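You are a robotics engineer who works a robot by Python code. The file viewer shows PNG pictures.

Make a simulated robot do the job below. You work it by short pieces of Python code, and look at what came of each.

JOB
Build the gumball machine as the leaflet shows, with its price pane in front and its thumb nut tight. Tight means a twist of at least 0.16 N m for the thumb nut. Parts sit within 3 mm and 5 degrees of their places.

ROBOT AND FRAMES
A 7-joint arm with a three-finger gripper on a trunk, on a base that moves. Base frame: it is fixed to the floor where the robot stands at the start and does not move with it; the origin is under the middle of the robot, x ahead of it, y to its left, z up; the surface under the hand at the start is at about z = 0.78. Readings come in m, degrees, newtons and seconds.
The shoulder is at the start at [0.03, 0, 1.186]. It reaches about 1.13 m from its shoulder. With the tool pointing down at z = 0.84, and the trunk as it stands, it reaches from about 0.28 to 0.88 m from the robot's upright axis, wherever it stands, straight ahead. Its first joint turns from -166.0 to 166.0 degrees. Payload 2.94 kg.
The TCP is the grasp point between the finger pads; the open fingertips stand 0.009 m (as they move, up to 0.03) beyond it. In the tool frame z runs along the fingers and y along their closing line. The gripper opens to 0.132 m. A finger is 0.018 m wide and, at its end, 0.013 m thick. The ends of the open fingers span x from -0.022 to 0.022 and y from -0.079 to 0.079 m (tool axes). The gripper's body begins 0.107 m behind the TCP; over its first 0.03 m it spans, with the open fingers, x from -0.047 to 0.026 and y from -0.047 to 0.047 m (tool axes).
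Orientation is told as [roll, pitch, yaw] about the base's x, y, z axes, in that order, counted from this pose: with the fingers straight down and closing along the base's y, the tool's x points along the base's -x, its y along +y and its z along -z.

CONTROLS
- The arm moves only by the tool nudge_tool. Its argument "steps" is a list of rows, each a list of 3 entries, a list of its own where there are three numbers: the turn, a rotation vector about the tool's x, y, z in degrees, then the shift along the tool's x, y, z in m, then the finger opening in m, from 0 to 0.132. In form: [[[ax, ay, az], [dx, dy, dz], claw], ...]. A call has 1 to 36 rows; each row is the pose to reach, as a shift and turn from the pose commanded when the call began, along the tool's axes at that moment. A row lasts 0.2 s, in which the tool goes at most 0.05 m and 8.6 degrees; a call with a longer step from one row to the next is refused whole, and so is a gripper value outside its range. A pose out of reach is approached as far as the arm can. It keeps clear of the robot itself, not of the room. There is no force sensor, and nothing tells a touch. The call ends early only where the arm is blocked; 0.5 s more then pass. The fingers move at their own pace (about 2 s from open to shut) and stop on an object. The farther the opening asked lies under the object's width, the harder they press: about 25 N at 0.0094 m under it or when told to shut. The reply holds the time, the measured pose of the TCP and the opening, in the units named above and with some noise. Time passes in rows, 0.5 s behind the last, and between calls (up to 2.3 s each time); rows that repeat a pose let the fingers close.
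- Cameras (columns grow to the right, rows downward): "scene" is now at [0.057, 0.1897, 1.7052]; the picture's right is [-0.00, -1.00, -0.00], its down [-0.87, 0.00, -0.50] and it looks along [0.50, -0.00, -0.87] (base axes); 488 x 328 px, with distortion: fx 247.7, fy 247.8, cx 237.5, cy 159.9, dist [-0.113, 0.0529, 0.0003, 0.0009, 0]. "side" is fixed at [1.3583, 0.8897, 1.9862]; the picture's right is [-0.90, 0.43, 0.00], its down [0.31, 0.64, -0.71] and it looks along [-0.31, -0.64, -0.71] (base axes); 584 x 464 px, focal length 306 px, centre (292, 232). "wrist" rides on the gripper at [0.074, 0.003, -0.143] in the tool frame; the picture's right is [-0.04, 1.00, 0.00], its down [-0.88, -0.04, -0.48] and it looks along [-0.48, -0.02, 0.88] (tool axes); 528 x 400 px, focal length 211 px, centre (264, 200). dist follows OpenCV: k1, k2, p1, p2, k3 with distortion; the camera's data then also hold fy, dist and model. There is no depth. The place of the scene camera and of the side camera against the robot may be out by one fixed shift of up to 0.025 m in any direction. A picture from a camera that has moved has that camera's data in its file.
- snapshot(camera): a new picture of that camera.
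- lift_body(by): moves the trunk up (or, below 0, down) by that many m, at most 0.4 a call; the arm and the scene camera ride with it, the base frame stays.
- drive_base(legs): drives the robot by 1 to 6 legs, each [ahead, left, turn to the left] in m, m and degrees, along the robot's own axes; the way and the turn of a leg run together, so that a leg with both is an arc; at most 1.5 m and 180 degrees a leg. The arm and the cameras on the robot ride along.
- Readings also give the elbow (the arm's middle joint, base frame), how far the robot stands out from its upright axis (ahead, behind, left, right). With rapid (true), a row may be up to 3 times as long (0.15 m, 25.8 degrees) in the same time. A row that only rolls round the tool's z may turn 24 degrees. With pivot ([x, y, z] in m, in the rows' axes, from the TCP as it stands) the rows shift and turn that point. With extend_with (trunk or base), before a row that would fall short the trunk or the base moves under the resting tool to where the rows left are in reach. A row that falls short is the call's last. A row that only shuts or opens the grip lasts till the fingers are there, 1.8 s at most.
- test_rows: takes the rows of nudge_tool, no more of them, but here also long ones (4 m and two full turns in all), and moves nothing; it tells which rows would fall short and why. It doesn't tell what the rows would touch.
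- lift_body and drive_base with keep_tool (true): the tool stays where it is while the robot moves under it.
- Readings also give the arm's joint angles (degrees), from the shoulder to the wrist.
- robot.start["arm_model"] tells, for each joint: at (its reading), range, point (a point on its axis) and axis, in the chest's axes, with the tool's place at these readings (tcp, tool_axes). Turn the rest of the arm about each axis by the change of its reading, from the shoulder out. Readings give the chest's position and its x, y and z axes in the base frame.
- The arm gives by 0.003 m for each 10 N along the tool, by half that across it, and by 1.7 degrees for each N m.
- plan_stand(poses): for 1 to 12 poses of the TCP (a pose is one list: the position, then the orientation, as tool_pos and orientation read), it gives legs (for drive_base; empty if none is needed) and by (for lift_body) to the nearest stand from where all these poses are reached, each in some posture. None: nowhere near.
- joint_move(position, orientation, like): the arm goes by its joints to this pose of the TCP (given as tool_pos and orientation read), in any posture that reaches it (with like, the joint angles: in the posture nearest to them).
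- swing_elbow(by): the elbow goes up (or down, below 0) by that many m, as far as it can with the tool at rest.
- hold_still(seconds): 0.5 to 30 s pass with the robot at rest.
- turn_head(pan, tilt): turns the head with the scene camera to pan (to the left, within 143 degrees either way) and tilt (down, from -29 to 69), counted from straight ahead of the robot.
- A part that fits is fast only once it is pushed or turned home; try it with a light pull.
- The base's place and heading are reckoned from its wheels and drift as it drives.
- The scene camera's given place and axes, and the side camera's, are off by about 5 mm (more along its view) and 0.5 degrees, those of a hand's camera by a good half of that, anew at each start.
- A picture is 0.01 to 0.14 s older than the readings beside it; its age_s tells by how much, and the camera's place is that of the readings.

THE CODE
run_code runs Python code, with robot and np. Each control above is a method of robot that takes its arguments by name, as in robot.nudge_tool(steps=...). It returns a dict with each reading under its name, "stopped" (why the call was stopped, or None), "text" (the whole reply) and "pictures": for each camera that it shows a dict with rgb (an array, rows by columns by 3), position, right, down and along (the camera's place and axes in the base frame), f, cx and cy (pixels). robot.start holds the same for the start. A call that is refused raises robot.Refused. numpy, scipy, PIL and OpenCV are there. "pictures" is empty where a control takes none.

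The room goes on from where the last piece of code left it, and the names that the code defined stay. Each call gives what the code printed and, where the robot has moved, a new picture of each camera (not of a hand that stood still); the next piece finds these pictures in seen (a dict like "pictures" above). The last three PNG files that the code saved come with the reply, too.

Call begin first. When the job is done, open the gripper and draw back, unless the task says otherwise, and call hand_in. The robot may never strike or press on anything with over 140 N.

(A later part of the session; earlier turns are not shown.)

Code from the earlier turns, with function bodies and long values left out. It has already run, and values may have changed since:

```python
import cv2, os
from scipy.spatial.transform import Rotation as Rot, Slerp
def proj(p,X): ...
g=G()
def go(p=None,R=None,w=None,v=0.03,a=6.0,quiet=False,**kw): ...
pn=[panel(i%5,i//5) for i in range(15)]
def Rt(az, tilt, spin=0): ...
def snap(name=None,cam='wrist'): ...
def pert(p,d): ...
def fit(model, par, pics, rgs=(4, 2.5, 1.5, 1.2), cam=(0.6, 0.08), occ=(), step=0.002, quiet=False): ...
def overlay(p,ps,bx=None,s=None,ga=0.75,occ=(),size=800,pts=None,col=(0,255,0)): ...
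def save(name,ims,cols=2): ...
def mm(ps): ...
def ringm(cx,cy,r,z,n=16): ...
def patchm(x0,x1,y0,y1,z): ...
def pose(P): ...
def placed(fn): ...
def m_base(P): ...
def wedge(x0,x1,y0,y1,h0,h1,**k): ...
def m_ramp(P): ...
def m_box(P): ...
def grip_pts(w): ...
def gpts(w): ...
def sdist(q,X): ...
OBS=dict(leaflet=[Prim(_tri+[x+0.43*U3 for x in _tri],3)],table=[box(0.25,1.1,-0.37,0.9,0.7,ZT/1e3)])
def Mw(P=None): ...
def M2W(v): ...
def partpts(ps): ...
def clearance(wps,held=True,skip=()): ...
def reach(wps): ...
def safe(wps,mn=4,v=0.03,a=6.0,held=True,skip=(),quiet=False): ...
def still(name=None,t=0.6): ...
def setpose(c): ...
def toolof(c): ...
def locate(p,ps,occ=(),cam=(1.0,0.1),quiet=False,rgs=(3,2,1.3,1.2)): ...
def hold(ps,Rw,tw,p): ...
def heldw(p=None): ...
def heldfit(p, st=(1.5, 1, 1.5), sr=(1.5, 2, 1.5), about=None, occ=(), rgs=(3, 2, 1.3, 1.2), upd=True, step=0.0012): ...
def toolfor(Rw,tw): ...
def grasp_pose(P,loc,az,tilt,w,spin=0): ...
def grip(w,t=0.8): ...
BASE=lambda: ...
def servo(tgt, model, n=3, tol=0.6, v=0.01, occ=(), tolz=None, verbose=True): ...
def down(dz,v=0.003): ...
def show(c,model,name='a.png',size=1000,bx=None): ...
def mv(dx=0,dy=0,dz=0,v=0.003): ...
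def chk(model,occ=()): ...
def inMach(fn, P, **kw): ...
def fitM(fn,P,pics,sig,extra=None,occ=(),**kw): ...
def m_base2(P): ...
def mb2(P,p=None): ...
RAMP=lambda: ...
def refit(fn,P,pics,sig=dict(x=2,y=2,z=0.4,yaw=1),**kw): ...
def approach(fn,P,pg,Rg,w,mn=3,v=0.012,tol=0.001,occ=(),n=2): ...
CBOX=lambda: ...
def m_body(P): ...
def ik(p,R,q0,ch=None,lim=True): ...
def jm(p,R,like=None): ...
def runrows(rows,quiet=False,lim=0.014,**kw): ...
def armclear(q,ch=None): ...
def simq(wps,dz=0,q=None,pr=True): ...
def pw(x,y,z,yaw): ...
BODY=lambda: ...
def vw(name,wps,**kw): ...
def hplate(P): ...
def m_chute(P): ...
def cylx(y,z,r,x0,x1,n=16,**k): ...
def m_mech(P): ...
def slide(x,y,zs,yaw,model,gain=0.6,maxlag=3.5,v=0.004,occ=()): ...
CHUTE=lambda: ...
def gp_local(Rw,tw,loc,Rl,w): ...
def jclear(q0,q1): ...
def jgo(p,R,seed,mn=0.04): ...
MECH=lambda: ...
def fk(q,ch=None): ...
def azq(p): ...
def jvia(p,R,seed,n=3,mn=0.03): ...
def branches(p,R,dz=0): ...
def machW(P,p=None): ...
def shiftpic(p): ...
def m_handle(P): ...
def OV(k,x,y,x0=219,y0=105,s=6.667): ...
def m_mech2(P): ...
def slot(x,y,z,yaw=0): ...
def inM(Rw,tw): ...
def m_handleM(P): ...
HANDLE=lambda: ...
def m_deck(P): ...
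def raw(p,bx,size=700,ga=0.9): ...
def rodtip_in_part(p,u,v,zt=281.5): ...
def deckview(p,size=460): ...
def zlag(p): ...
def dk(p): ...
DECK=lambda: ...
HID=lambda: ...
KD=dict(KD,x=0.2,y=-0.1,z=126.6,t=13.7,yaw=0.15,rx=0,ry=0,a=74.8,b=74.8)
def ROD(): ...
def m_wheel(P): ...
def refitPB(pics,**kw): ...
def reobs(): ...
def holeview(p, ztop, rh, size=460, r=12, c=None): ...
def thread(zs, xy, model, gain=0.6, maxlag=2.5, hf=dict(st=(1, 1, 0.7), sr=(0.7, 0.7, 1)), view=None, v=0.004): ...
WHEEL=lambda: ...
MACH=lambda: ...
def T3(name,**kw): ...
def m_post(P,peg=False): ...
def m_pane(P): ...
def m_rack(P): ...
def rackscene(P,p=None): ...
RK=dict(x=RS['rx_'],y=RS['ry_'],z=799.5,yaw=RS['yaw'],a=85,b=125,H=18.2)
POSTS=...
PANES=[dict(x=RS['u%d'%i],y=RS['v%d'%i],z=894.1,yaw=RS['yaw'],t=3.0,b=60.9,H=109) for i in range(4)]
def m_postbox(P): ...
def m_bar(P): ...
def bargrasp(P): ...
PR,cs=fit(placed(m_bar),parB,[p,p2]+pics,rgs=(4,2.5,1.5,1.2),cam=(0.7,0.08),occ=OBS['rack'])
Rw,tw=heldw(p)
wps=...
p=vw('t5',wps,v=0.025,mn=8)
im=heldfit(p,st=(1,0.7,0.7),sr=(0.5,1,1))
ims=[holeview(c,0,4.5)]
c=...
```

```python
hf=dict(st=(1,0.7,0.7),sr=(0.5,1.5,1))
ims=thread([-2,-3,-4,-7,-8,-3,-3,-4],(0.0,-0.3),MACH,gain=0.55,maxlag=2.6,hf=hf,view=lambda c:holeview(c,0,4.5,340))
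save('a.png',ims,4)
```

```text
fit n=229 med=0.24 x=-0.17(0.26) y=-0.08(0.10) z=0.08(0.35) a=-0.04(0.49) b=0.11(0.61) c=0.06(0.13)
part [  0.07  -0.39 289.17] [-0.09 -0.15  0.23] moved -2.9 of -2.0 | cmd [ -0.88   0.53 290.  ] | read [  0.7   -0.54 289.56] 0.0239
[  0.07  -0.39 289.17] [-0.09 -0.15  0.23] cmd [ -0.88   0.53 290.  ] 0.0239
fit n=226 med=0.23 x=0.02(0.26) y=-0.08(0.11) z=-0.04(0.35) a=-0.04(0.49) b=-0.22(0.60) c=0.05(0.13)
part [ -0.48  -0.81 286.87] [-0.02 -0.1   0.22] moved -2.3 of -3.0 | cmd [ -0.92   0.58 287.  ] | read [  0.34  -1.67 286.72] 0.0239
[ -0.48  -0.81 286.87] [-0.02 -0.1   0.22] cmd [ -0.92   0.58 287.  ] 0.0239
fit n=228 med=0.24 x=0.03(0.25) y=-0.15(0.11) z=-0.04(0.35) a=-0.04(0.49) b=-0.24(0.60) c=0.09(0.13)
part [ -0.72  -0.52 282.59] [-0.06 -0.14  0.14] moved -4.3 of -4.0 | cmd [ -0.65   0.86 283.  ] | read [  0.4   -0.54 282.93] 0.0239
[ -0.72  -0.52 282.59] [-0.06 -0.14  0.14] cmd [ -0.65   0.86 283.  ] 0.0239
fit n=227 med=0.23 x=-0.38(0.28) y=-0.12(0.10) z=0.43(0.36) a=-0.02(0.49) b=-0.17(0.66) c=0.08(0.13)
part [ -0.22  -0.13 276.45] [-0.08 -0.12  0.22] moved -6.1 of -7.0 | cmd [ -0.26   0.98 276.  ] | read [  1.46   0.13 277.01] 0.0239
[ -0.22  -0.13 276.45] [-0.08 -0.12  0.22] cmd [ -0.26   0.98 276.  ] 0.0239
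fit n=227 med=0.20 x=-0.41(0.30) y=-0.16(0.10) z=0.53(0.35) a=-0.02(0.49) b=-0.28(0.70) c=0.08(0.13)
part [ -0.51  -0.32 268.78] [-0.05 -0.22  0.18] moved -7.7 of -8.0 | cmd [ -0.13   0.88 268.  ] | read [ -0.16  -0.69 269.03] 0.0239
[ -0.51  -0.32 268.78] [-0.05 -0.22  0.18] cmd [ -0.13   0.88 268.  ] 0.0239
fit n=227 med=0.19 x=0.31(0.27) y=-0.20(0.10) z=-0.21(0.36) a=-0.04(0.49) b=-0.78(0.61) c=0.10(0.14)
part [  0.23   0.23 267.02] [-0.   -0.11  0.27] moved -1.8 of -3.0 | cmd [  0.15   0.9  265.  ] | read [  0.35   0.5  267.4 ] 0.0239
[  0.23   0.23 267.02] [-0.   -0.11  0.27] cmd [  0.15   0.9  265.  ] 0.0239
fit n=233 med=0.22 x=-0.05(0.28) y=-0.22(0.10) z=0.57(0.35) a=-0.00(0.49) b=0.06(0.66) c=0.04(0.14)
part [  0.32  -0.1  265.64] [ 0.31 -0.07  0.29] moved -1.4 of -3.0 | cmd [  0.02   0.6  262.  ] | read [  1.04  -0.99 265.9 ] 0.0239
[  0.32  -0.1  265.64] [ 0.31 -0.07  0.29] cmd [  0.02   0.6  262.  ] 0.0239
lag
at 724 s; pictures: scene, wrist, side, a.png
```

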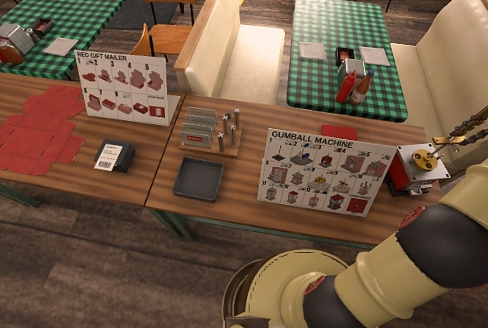

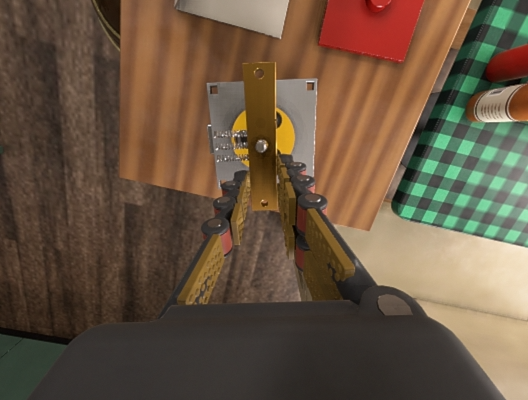

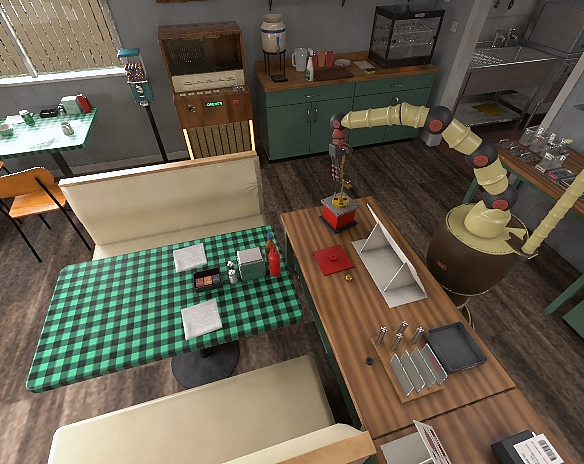

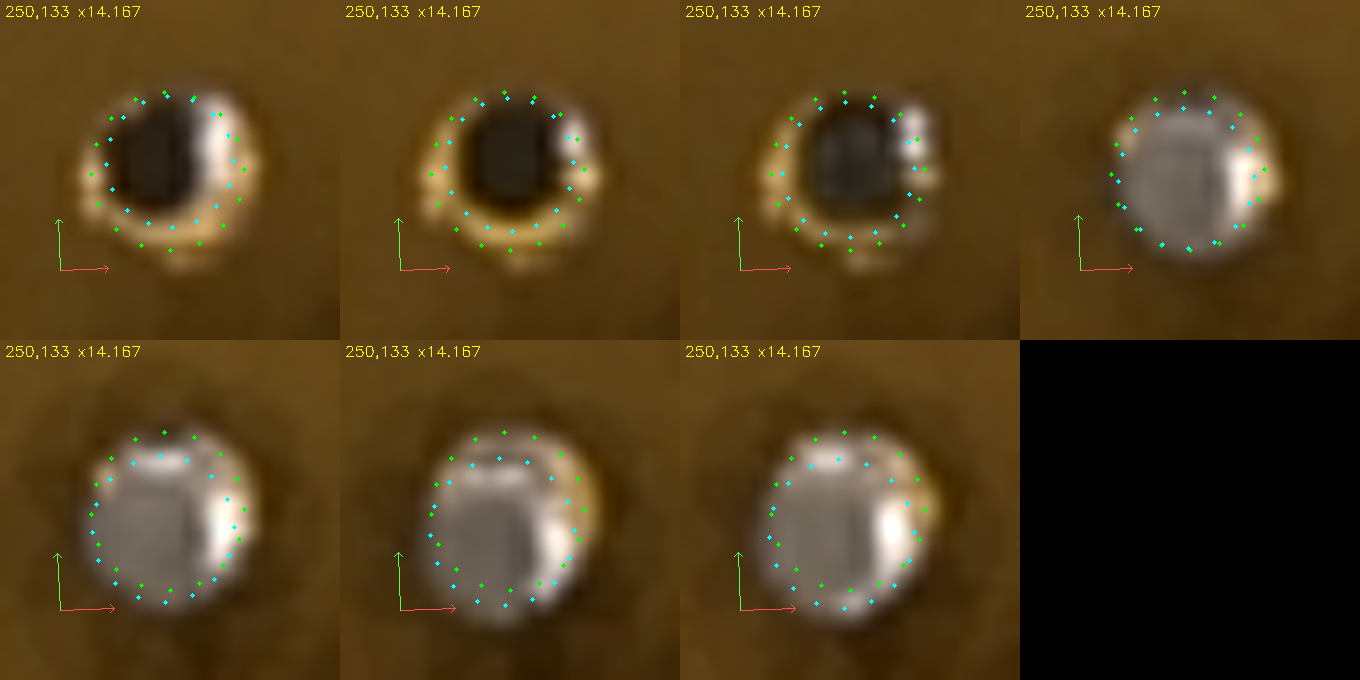

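```python
mv(-0.6,0.1,7);p=still();im0=heldfit(p,st=(1,0.7,0.7),sr=(0.5,2,1));c=chk(MACH);ims=[holeview(c,0,4.5,340)]
for i in range(3):
    pm=inM(*heldw(c))[0];e=np.array([-0.55,-0.4])-pm[:2]
    if np.abs(e).max()<0.25: break
    mv(0.7*e[0],0.7*e[1],0);c=chk(MACH);ims.append(holeview(c,0,4.5,340))
ims+=thread([-3,-3,-4],(-0.55,-0.4),MACH,gain=0.5,maxlag=2.6,hf=hf,view=lambda c:holeview(c,0,4.5,340))
save('a.png',ims,4);save('b.png',[im0])
```

```text
fit n=227 med=0.23 x=0.23(0.32) y=-0.09(0.11) z=0.51(0.36) a=0.04(0.49) b=-0.39(0.74) c=-0.07(0.15)
part [ -1.02   0.35 268.43] [-0.45 -0.13  0.28] | cmd [ -0.72   0.99 268.33] [-0.39  0.02  0.22] | reading [ -0.72  -0.57 268.26] w 0.0239
[ -1.02   0.35 268.43] [-0.45 -0.13  0.28] cmd [ -0.72   0.99 268.33] 0.0239
part [ -0.74   0.19 269.03] [-0.48 -0.14  0.29] | cmd [ -0.39   0.46 268.33] [-0.39  0.02  0.22] | reading [ -0.56   0.32 269.3 ] w 0.0239
[ -0.74   0.19 269.03] [-0.48 -0.14  0.29] cmd [ -0.39   0.46 268.33] 0.0239
part [  0.07  -0.56 269.64] [-0.45 -0.03  0.31] | cmd [ -0.26   0.05 268.33] [-0.39  0.02  0.22] | reading [  0.04  -1.53 270.14] w 0.0239
[  0.07  -0.56 269.64] [-0.45 -0.03  0.31] cmd [ -0.26   0.05 268.33] 0.0239
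part [ -0.5   -0.89 269.28] [-0.43 -0.06  0.3 ] | cmd [ -0.69   0.16 268.33] [-0.39  0.02  0.22] | reading [  0.21  -1.4  269.56] w 0.0239
[ -0.5   -0.89 269.28] [-0.43 -0.06  0.3 ] cmd [ -0.69   0.16 268.33] 0.0239
fit n=231 med=0.20 x=-0.12(0.25) y=-0.00(0.11) z=0.21(0.34) a=0.02(0.49) b=0.16(0.57) c=0.01(0.14)
part [ -0.49  -1.01 265.48] [-0.37 -0.14  0.23] moved -3.8 of -3.0 | cmd [ -0.72   0.41 265.33] | read [ -0.23  -0.85 265.25] 0.0239
[ -0.49  -1.01 265.48] [-0.37 -0.14  0.23] cmd [ -0.72   0.41 265.33] 0.0239
fit n=229 med=0.20 x=-0.14(0.31) y=-0.13(0.10) z=0.17(0.36) a=0.03(0.49) b=0.26(0.70) c=0.11(0.14)
part [  0.07  -0.37 263.16] [-0.42 -0.04  0.29] moved -2.3 of -3.0 | cmd [ -0.75   0.71 262.33] | read [  0.33  -0.33 262.95] 0.0239
[  0.07  -0.37 263.16] [-0.42 -0.04  0.29] cmd [ -0.75   0.71 262.33] 0.0239
fit n=228 med=0.24 x=-0.14(0.33) y=0.08(0.12) z=0.10(0.37) a=0.00(0.49) b=0.25(0.74) c=-0.08(0.15)
part [ -0.46  -0.22 259.54] [-0.36 -0.13  0.23] moved -3.6 of -4.0 | cmd [ -1.06   0.7  258.33] | read [  0.66  -0.47 259.87] 0.0239
[ -0.46  -0.22 259.54] [-0.36 -0.13  0.23] cmd [ -1.06   0.7  258.33] 0.0239
at 732 s; pictures: scene, wrist, side, a.png, b.png
```

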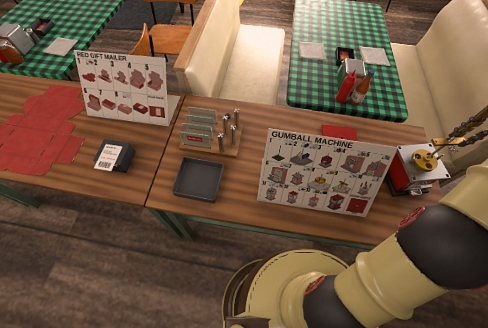

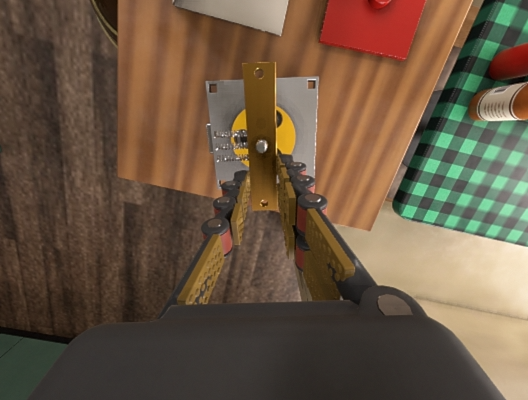

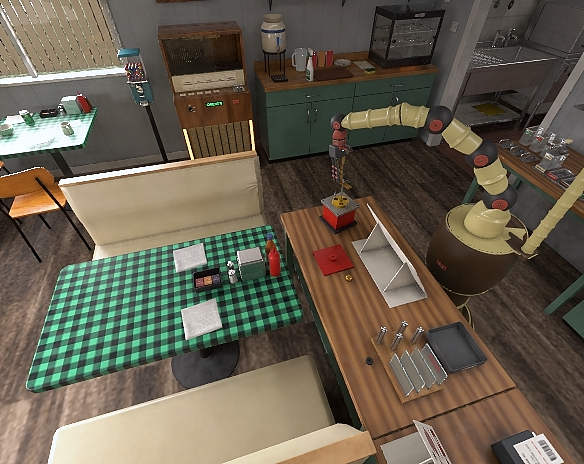

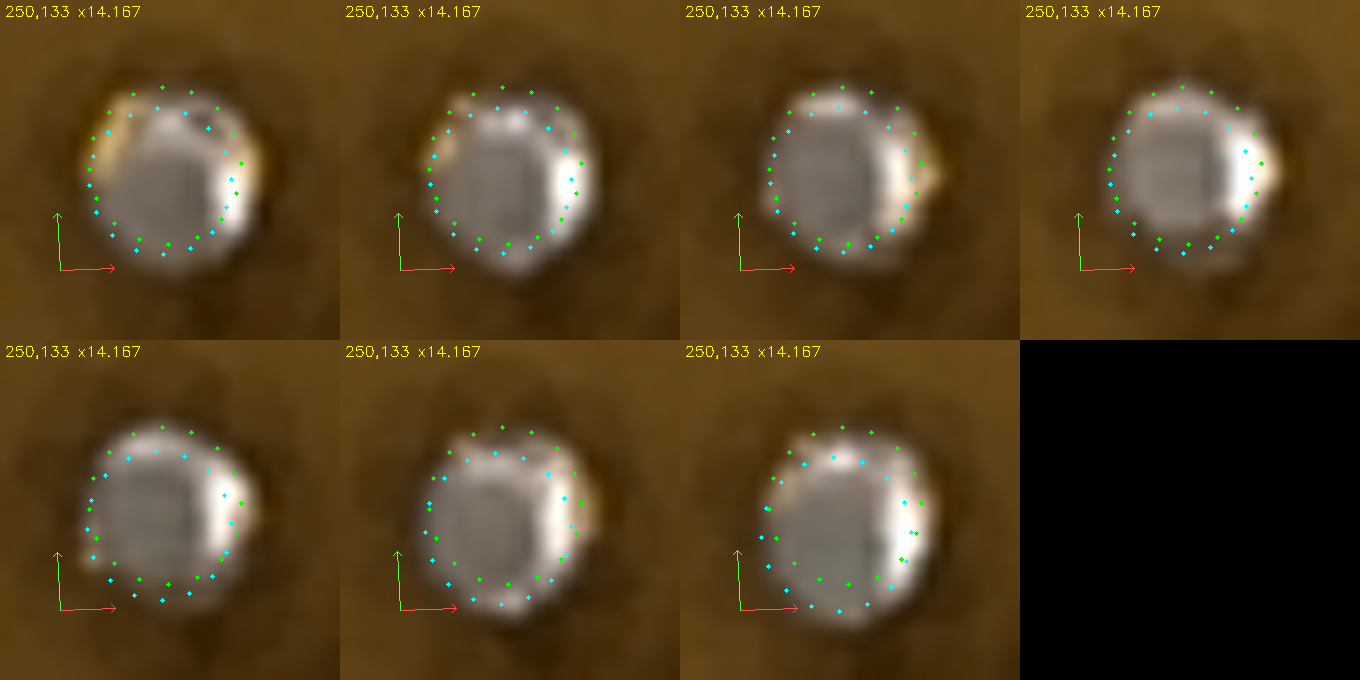

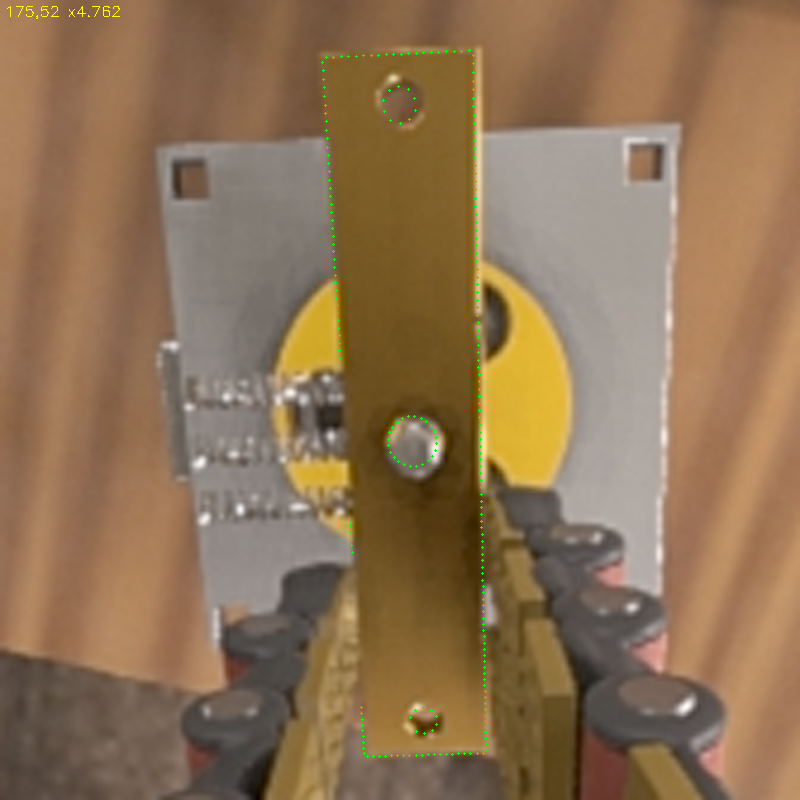

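```python
print(clearance([slot(0,0,162,0.15)],held=False))
thread([-12,-14,-14,-14,-14],(-0.45,-0.4),MACH,gain=0.4,maxlag=3,hf=None,v=0.006)
z=inM(*heldw(g.c))[0][2];thread([-(z-181)],(-0.4,-0.4),MACH,gain=0.4,maxlag=3,hf=hf,v=0.005)
def pinview(c,size=460):
    out=[]
    for sy in(1,-1):
        X=M2W((KD['x']-sy*52*np.radians(KD['yaw']),KD['y']+sy*51.9,167.9));uv=proj(c,X[None])[0].round().astype(int);r=12
        im=raw(c,(uv[0],uv[1],r),size);s=size/2/r;a=np.arange(12)*np.pi/6;Rw,tw=heldw(c)
        for Y,col in((X+np.c_[.0024*np.cos(a),.0024*np.sin(a),0*a],(0,255,255)),(np.c_[.003*np.cos(a),sy*.052+.003*np.sin(a),0*a]@Rw.T+tw,(0,255,0))):
            for u,v in (proj(c,Y)-(uv-r))*s: cv2.circle(im,(int(u),int(v)),2,col,-1)
        out.append(im)
    return out
save('a.png',pinview(g.c));show(g.c,MACH,'b.png',900,(264,150,100))
```

```text
{'rod': np.float64(9.2), 'deck': np.float64(7.2), 'wheel': np.float64(7.3)}
part [  0.08   0.28 247.09] [-0.52  0.04  0.33] moved -12.5 of -12.0 | cmd [ -1.05   0.63 246.33] | read [  0.24   0.92 247.42] 0.0239
part [  0.02   0.35 232.39] [-0.49  0.03  0.34] moved -14.7 of -14.0 | cmd [ -1.26   0.35 232.33] | read [  1.    -0.2  232.74] 0.0239
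part [ -0.56  -0.39 220.15] [-0.49 -0.04  0.22] moved -12.2 of -14.0 | cmd [ -1.45   0.05 218.33] | read [  0.86  -1.19 220.32] 0.0239
part [ -0.18  -0.01 205.05] [-0.44 -0.07  0.26] moved -15.1 of -14.0 | cmd [ -1.41   0.05 204.33] | read [  0.87  -0.8  205.56] 0.0239
part [ -1.26   0.16 190.57] [-0.51 -0.01  0.28] moved -14.5 of -14.0 | cmd [ -1.52  -0.11 190.33] | read [ -0.22  -0.43 190.58] 0.0239
fit n=227 med=0.19 x=0.16(0.28) y=-0.18(0.11) z=0.21(0.36) a=-0.02(0.49) b=0.29(0.64) c=0.11(0.14)
part [ -0.58   0.28 181.38] [-0.48 -0.05  0.26] moved -9.2 of -9.6 | cmd [ -1.17  -0.33 180.76] | read [  0.09  -0.25 180.77] 0.0239
at 742 s; pictures: scene, wrist, side, a.png, b.png
```

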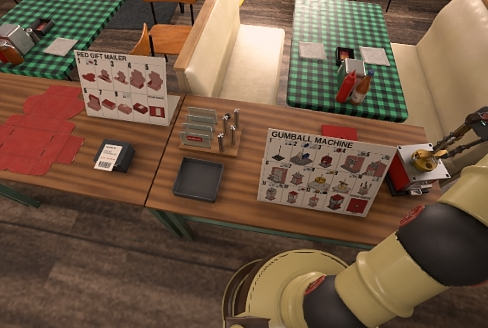

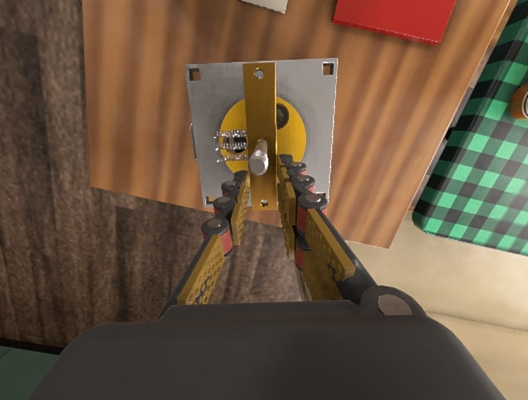

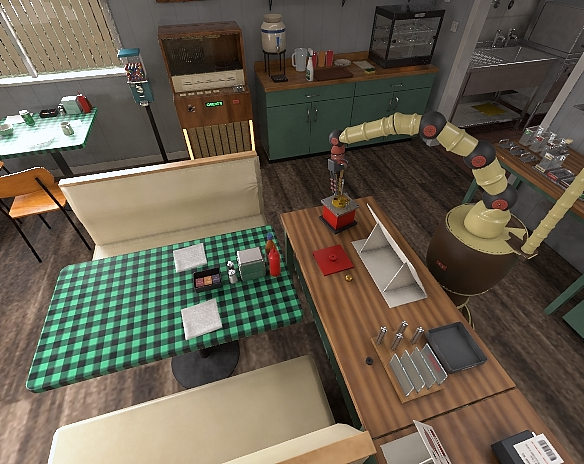

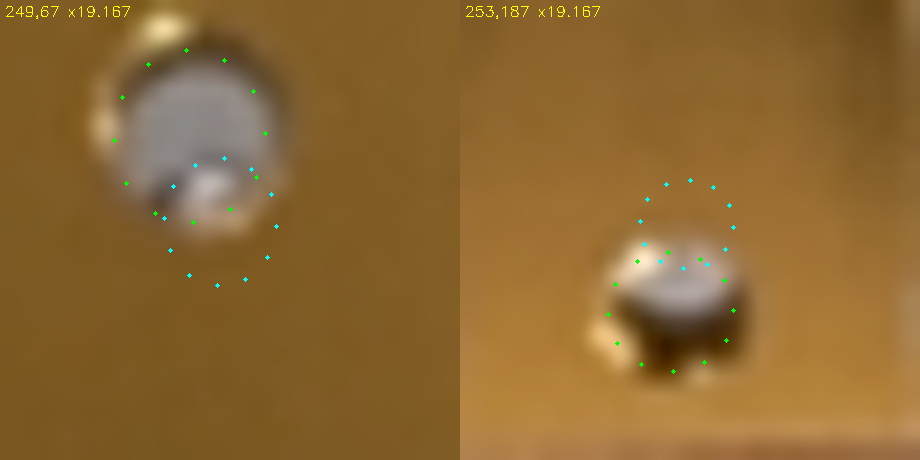

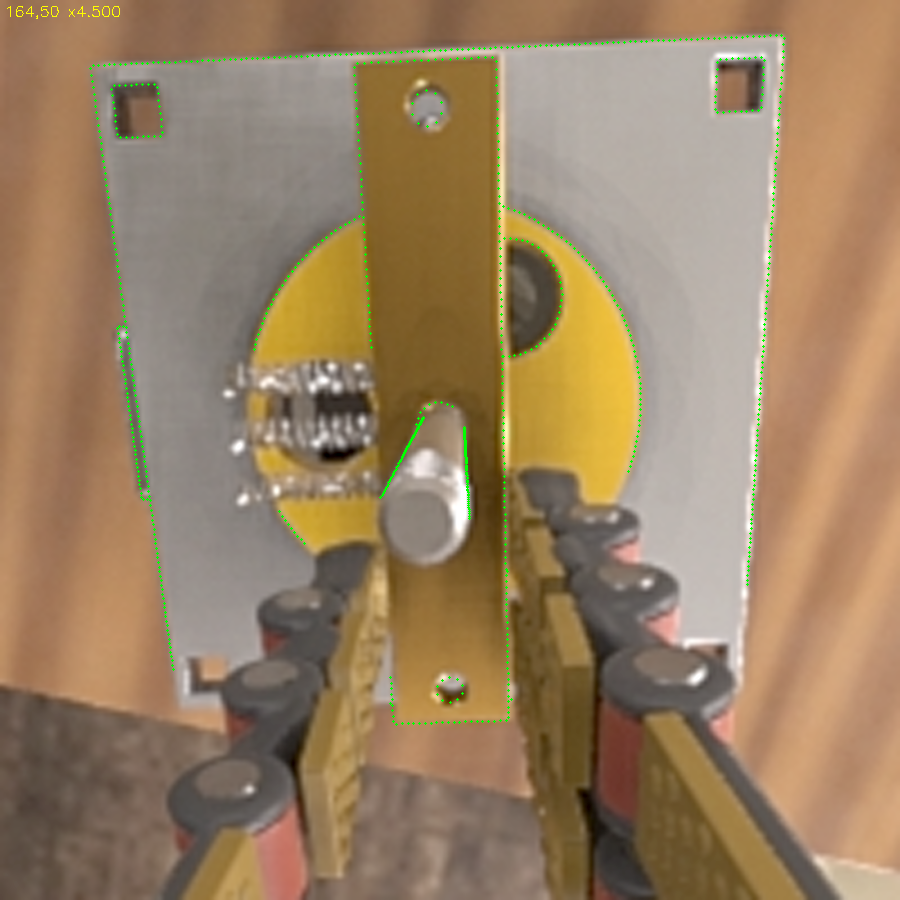

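```python
ims=thread([-3,-3,-3,-4,-3.5,-2.5],(-0.25,0.0),MACH,gain=0.5,maxlag=2.6,hf=hf,view=lambda c:np.vstack(pinview(c,230)))
save('a.png',ims,6);show(g.c,MACH,'b.png',900,(264,150,100))
```

```text
fit n=228 med=0.17 x=0.03(0.26) y=-0.10(0.11) z=0.20(0.36) a=-0.01(0.49) b=0.54(0.60) c=0.03(0.14)
part [ -0.09  -0.48 178.33] [-0.51 -0.02  0.31] moved -3.0 of -3.0 | cmd [ -1.01  -0.47 177.76] | read [  0.67  -0.28 178.98] 0.0239
fit n=226 med=0.19 x=0.07(0.28) y=-0.11(0.11) z=0.16(0.36) a=-0.02(0.49) b=0.41(0.63) c=0.03(0.14)
part [ -0.1   -0.57 175.9 ] [-0.48 -0.02  0.32] moved -2.4 of -3.0 | cmd [ -1.09  -0.23 174.76] | read [ -0.18  -1.33 175.57] 0.0239
fit n=230 med=0.18 x=0.13(0.28) y=-0.07(0.11) z=0.20(0.36) a=-0.00(0.49) b=0.31(0.63) c=0.01(0.14)
part [ -0.79   0.4  172.5 ] [-0.52 -0.03  0.25] moved -3.4 of -3.0 | cmd [ -1.16   0.05 171.76] | read [  0.12   0.1  171.82] 0.0239
fit n=223 med=0.19 x=0.17(0.28) y=-0.16(0.11) z=0.20(0.36) a=-0.01(0.49) b=0.22(0.64) c=0.05(0.14)
part [ -0.34  -0.11 168.27] [-0.48 -0.03  0.28] moved -4.2 of -4.0 | cmd [ -0.89  -0.15 167.76] | read [ -0.3   -0.16 168.6 ] 0.0239
fit n=229 med=0.21 x=0.12(0.31) y=-0.07(0.11) z=-0.55(0.37) a=0.01(0.49) b=0.12(0.70) c=0.01(0.14)
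part [ -0.75   0.01 165.2 ] [-0.5  -0.08  0.23] moved -3.1 of -3.5 | cmd [ -0.85  -0.09 164.26] | read [ -0.09   0.16 164.5 ] 0.0239
fit n=229 med=0.22 x=0.07(0.32) y=-0.00(0.11) z=-0.77(0.36) a=-0.02(0.49) b=0.15(0.71) c=-0.03(0.14)
part [ -0.66  -0.04 164.43] [-0.59 -0.06  0.24] moved -0.8 of -2.5 | cmd [ -0.6   -0.1  161.76] | read [ -0.14   0.63 164.27] 0.0239
at 749 s; pictures: scene, wrist, side, a.png, b.png
```

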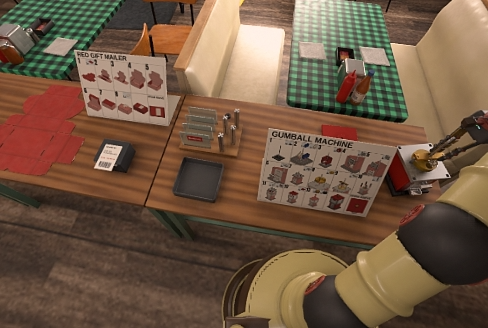

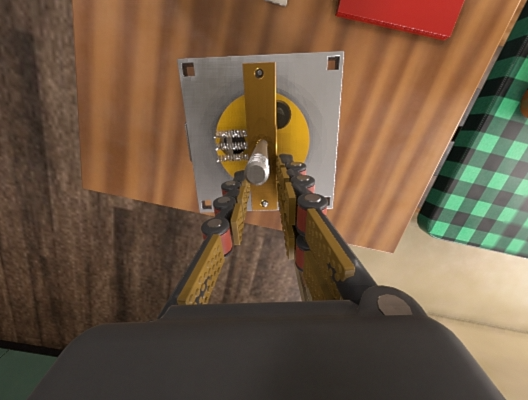

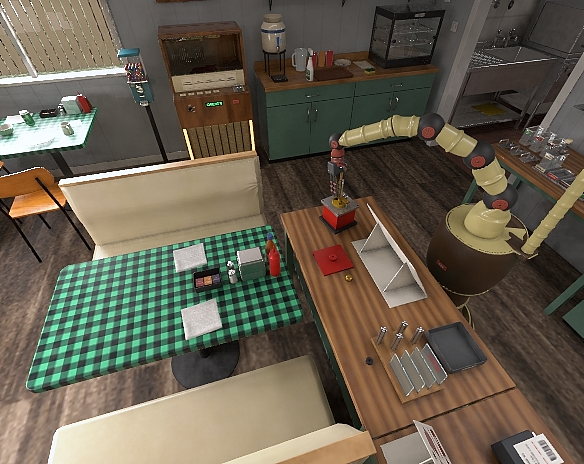

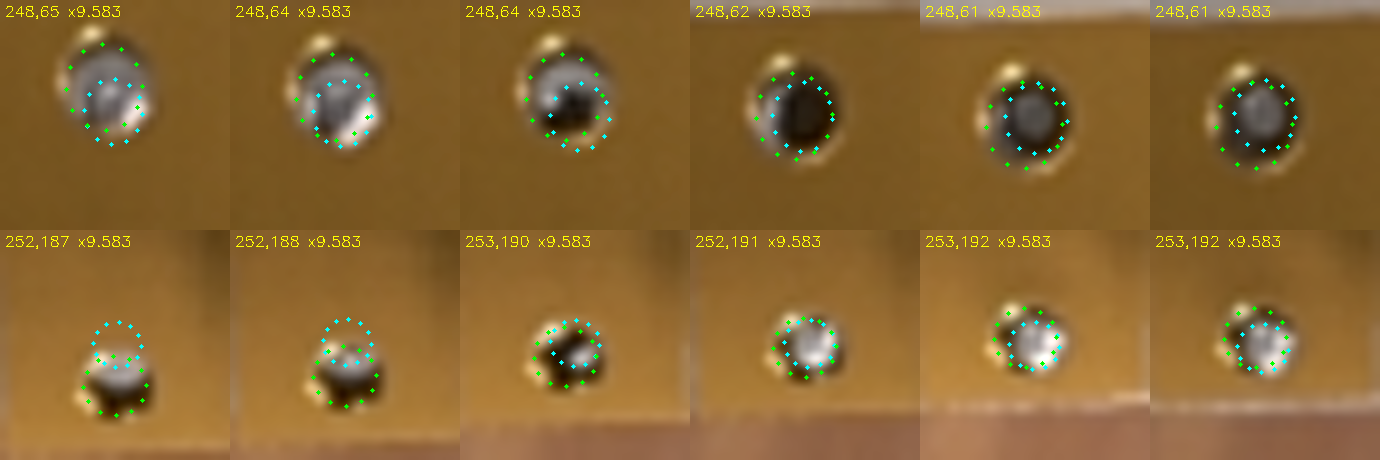

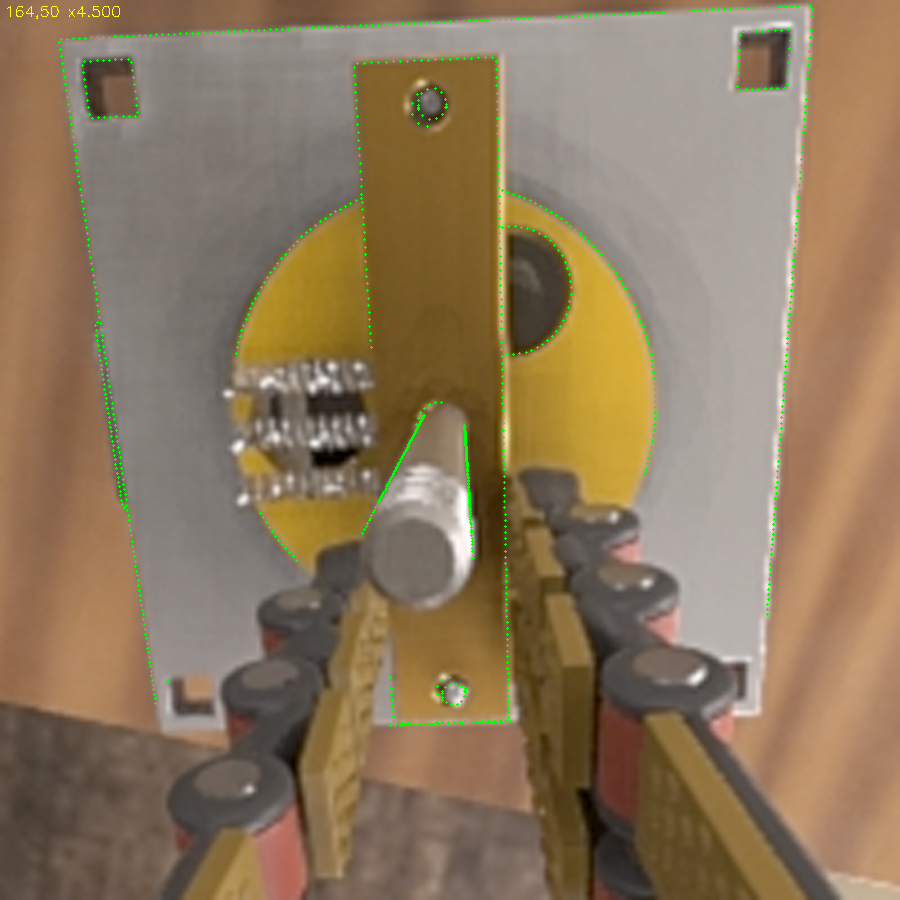

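```python
mv(0,0,2);grip(0.038,0.6);g.held=None
KR=dict(PR,x=0,y=0,z=162.8,yaw=0.15,rx=0,ry=0,er=3.3,a=12,b=59.5,sk='')
BAR=lambda: inMach(m_bar,KR)(KR)
OBS['bar']=[BAR()[0],BAR()[-1]]
safe([(g.pc+[0,0,0.02],g.Rc),(g.pc+[0,0,0.14],g.Rc)],v=0.015,mn=1)
p=still('t6')
p2=vw('t7',[(M2W((-60,-20,330)),Rt(50,25,180),0.08),(M2W((-110,0,230)),Rt(6,55,180),0.10)],mn=15)
KR,cs,ms=fitM(m_bar,KR,[p,p2],dict(x=1,y=1,z=1.5,yaw=1,rx=1.5,ry=1.5),extra=MACH,cam=(1.0,0.1))
save('a.png',[overlay(cs[1],ms,size=1100)])
```

```text
width 0.0384
clear {'rod': np.float64(16.2), 'deck': np.float64(13.7), 'wheel': np.float64(17.0), 'bar': np.float64(6.2)} every row is in reach
 pos [ 0.5784 -0.1876  1.1238] ori [0.0, 9.7, -83.6] w 0.0384 err mm [ 2.2  0.5 -0.3] deg [-0.  -0.2 -0.1] q [50.9, 38.6, 10.9, 53.7, 5.3, 84.6, 32.3] stopped: None
t7 [75.9, 16.7, 34.6, 90.9, 73.0, 58.0, 45.3]
fit n=2397 med=0.21 x=0.39(0.15) y=-0.82(0.21) z=162.80(0.25) yaw=0.26(0.22) rx=-0.18(0.32) ry=2.52(0.69)
at 758 s; pictures: scene, wrist, side, a.png
```

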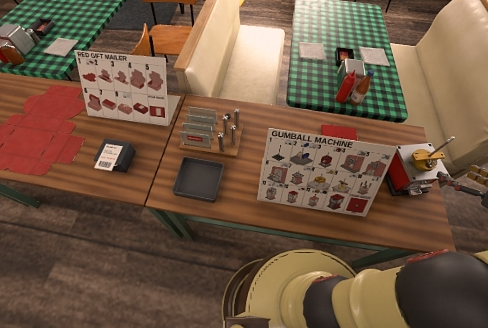

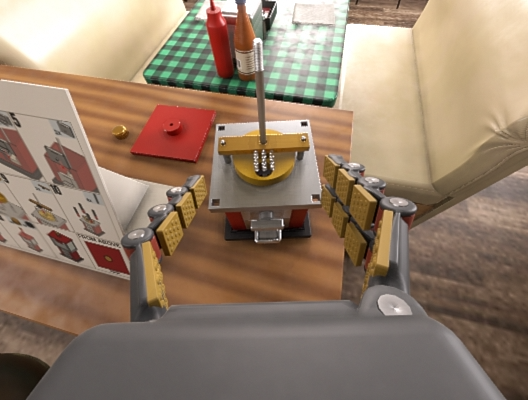

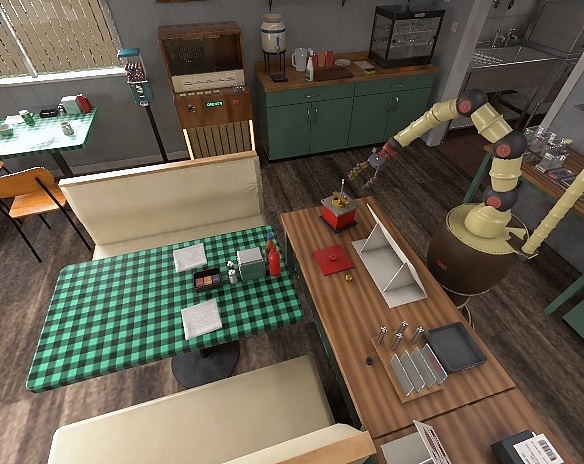

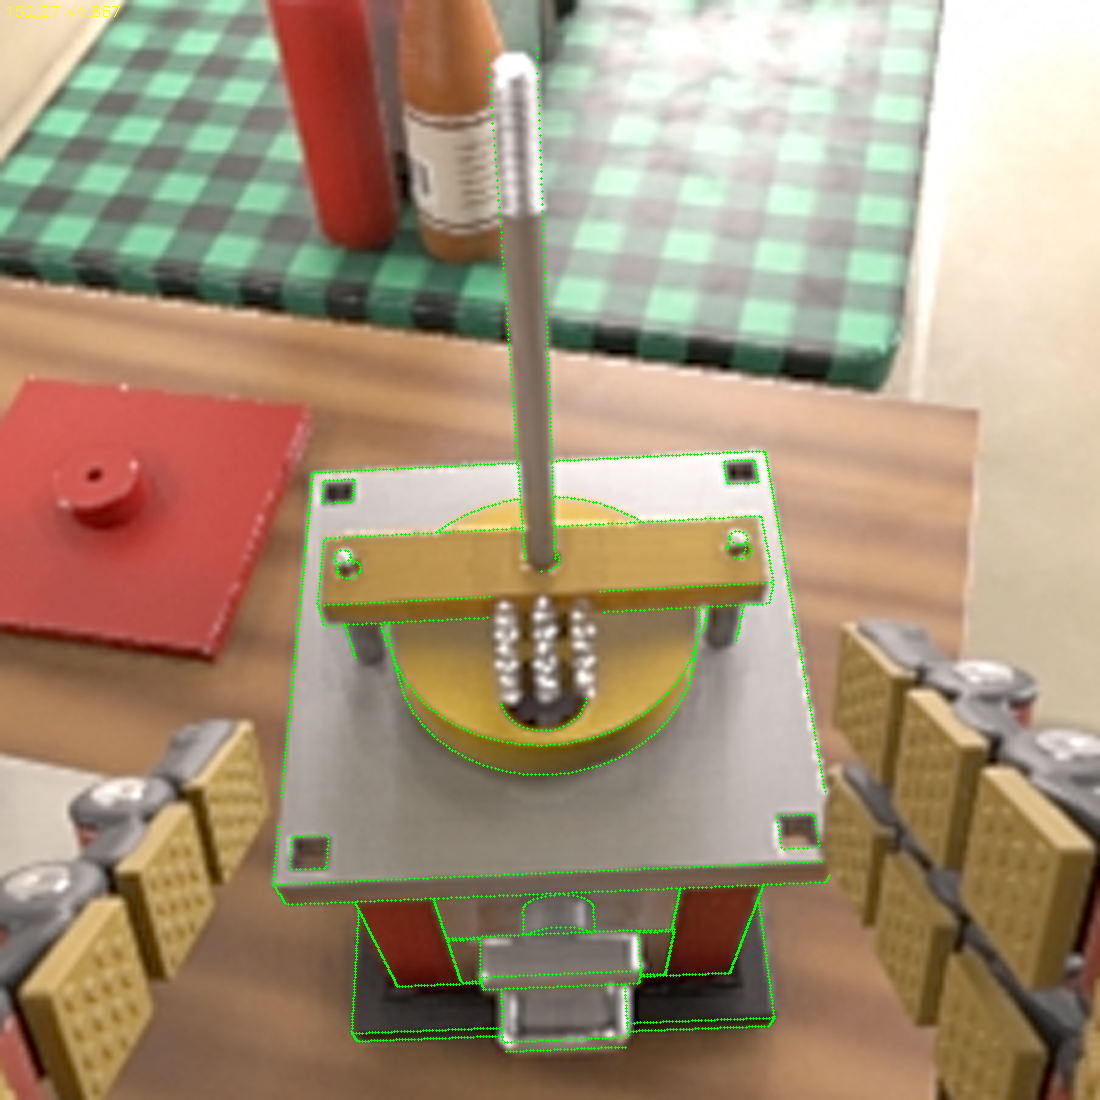

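```python
KR.update(x=0.3,y=-0.4,ry=0,rx=0);OBS['bar']=[BAR()[0],BAR()[-1]]
MACH=lambda: BASE()+BODY()+CHUTE()+MECH()+HANDLE()+DECK()+WHEEL()+BAR()
save('a.png',[np.array(pn[i]) for i in range(9,15)],3)
```

```text
at 758 s; pictures: a.png
```

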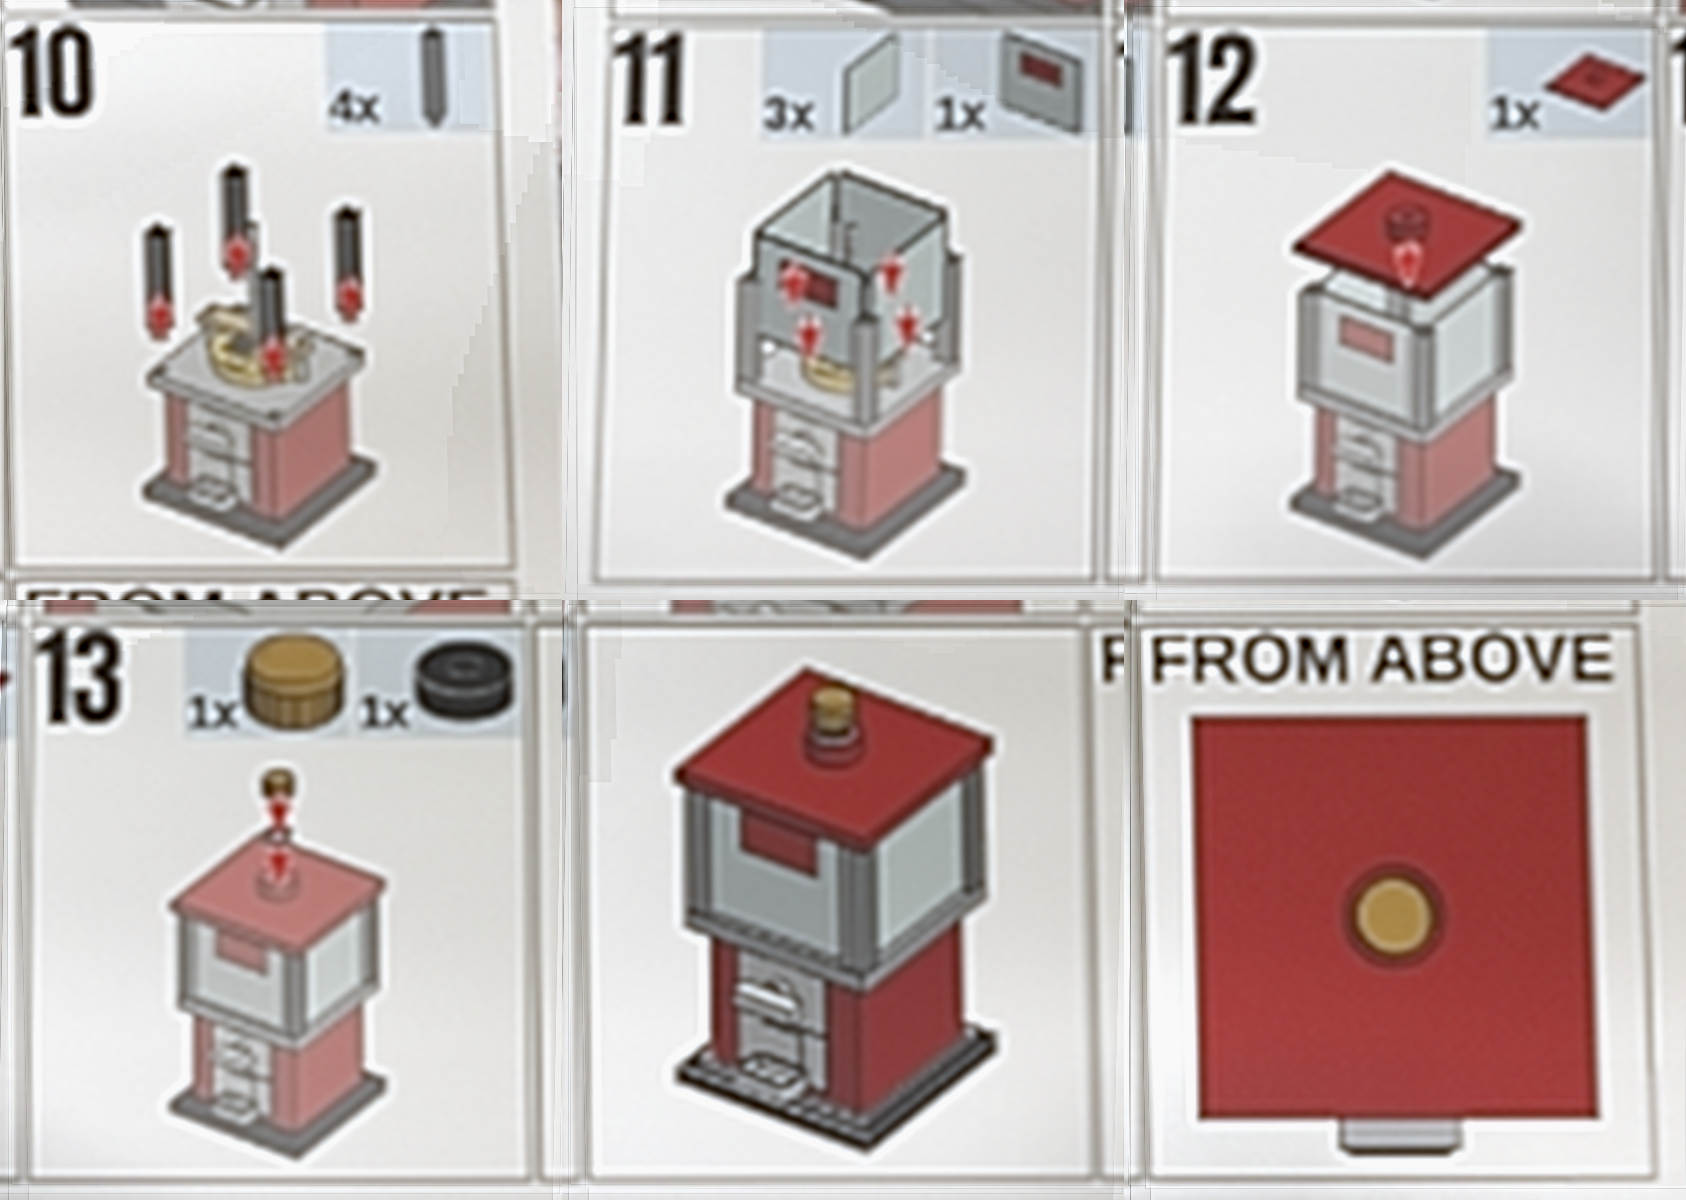

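```python
def postgrasp(P): return grasp_pose(P,(0,6.3,-36),90,25,0.018,0)
def RACK(skip=()):
    ps=placed(m_rack)(RK)
    for i,P in enumerate(POSTS):
        if P is not None and ('post',i) not in skip: ps+=placed(m_post)(P)
    for i,P in enumerate(PANES):
        if P is not None and ('pane',i) not in skip: ps+=placed(m_pane)(P)
    return ps
pg,Rg=postgrasp(POSTS[1])
H1=M2W((-110,0,385))
w1=[(M2W((-120,0,330)),Rt(6,35,180),0.036),(H1,Rt(6,25,250))];w2=[(H1,Rt(6,25,310)),(H1,Rt(6,25,0))]
w3=[(np.array([0.68,0.08,1.18]),Rt(40,25,0)),(np.array([0.74,0.50,1.16]),Rg),(pg+[0,0,0.07],Rg)]
simq(w1+w2+w3+[(pg,Rg)]);print(clearance(w1+w2+w3+[(pg,Rg)]))
safe(w1,mn=15,quiet=True);safe(w2,mn=15,quiet=True);p=vw('p0',w3,mn=10)
c=locate(p,RACK())
save('a.png',[overlay(c,RACK(),size=1000,bx=(264,200,150))])
```

```text
[70.  8. 29. 87. 42. 55. 80.] [359. 320.  -0.]
[65.  3. 34. 74. 27. 62. 28.] [388. 331.  -0.]
[ 65.   2.  36.  73.  26.  62. -31.] [413. 331.  -0.]
[ 65.   2.  36.  73.  26.  62. -81.] [413. 331.  -0.]
[ 35.   6.  34.  70.  27.  65. -85.] [368. 150.  -0.]
[ -3.  10.  34.  67.  27.  66. -88.] [405. 131.  -0.]
[ -8.  18.  39.  76.  35.  45. -96.] [618.  74.  -0.]
[  -8.   25.   39.   76.   39.   39. -103.] [603.  57.  -0.]
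{'post0': np.float64(4.8), 'post1': np.float64(8.5), 'post2': np.float64(16.3)}
p0 [-8.0, 17.4, 36.8, 79.1, 35.7, 44.0, -97.7]
fit n=2128 med=0.22 
 located: vs reading [ 0.98 -0.35 -0.69] vs cmd [ 0.73 -1.64  1.16] [ 0.12 -0.24 -0.37]
at 774 s; pictures: scene, wrist, side, a.png
```

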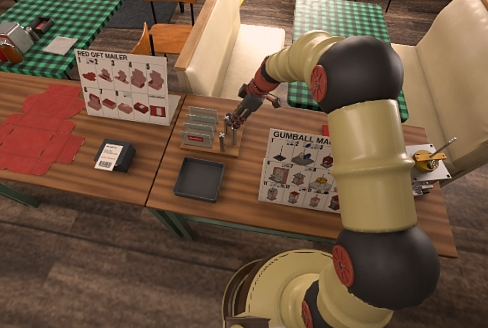

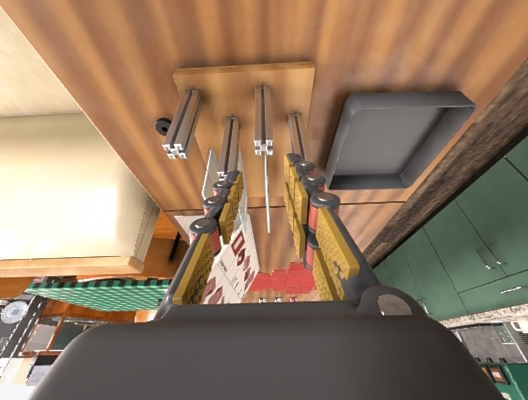

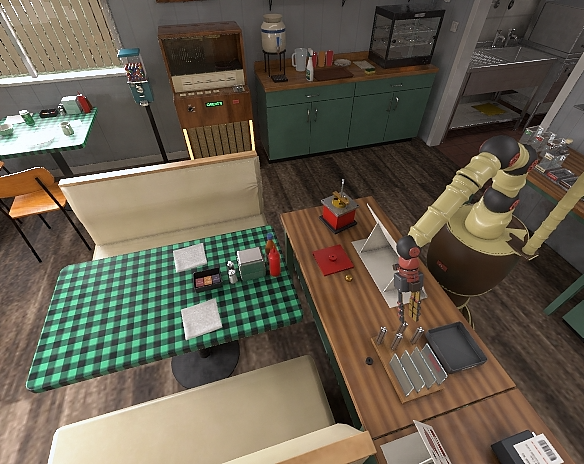

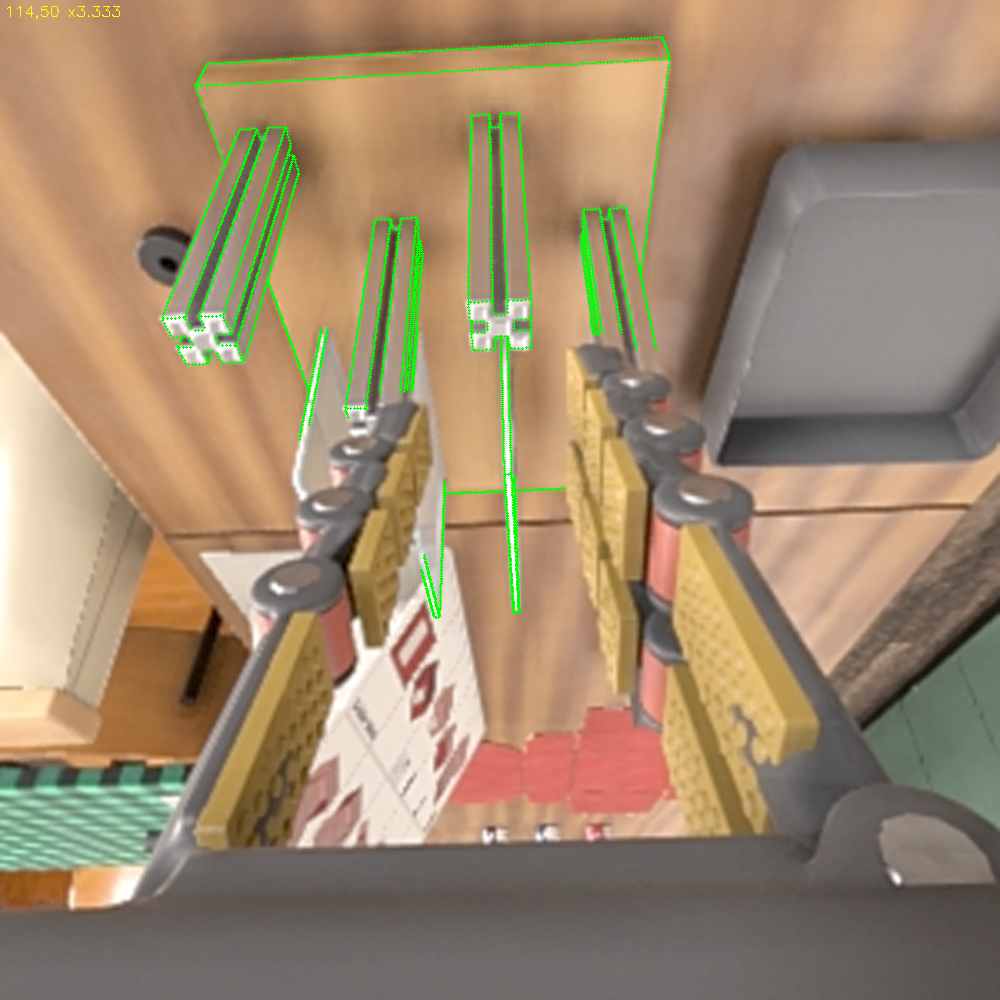

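```python
def approach2(model,pg,Rg,w,mn=3,v=0.008,tol=0.0007,n=2):
    safe([(pg,Rg,w)],v=v,mn=mn,quiet=True)
    for i in range(n+1):
        p=still();c=locate(p,model(),quiet=True,cam=(0.9,0.12));e=c['tp']-pg
        print(' grasp err',(e*1000).round(1),'reading',((p['tp']-pg)*1000).round(1),Rot.from_matrix(c['tR']@Rg.T).as_rotvec(degrees=True).round(2))
        if np.abs(e).max()<tol or i==n: break
        g.pc=g.pc+0;go(g.pc-0.8*e,Rg,quiet=True,v=0.004)
    return c
def postgrasp(P): return grasp_pose(P,(0,5,-36),90,25,0.018,0)
def refitpost(i,pics):
    P=POSTS[i];others=RACK([('post',i)])
    Q,cs=fit(lambda Q,p=None: placed(m_post)(Q)+others,{k:(v,dict(x=1,y=1,z=0.5,yaw=1,rx=0.7,ry=0.7).get(k,0)) for k,v in dict(dict(rx=0,ry=0),**P).items()},pics,cam=(0.9,0.12),rgs=(2.5,1.5,1.2),step=0.003)
    return Q
Q=refitpost(1,[p,g.pics['t1'],g.pics['t2']])
pg,Rg=postgrasp(POSTS[1]);setpose(c)
c=approach2(RACK,pg,Rg,0.033,mn=3)
save('a.png',[overlay(c,RACK(),size=1000,bx=(264,180,130))])
```

```text
fit n=5102 med=0.21 rx=-0.43(0.28) ry=0.06(0.11) x=721.25(0.11) y=559.75(0.22) z=908.53(0.28) yaw=-9.09(0.48)
 grasp err [ 2.4 -0.5  0.2] reading [2.4 0.7 1.4] [-0.02 -0.05  0.19]
 grasp err [ 0.2  0.4 -0.2] reading [0.3 1.4 0.4] [ 0.02 -0.06  0.17]
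at 778 s; pictures: scene, wrist, side, a.png
```

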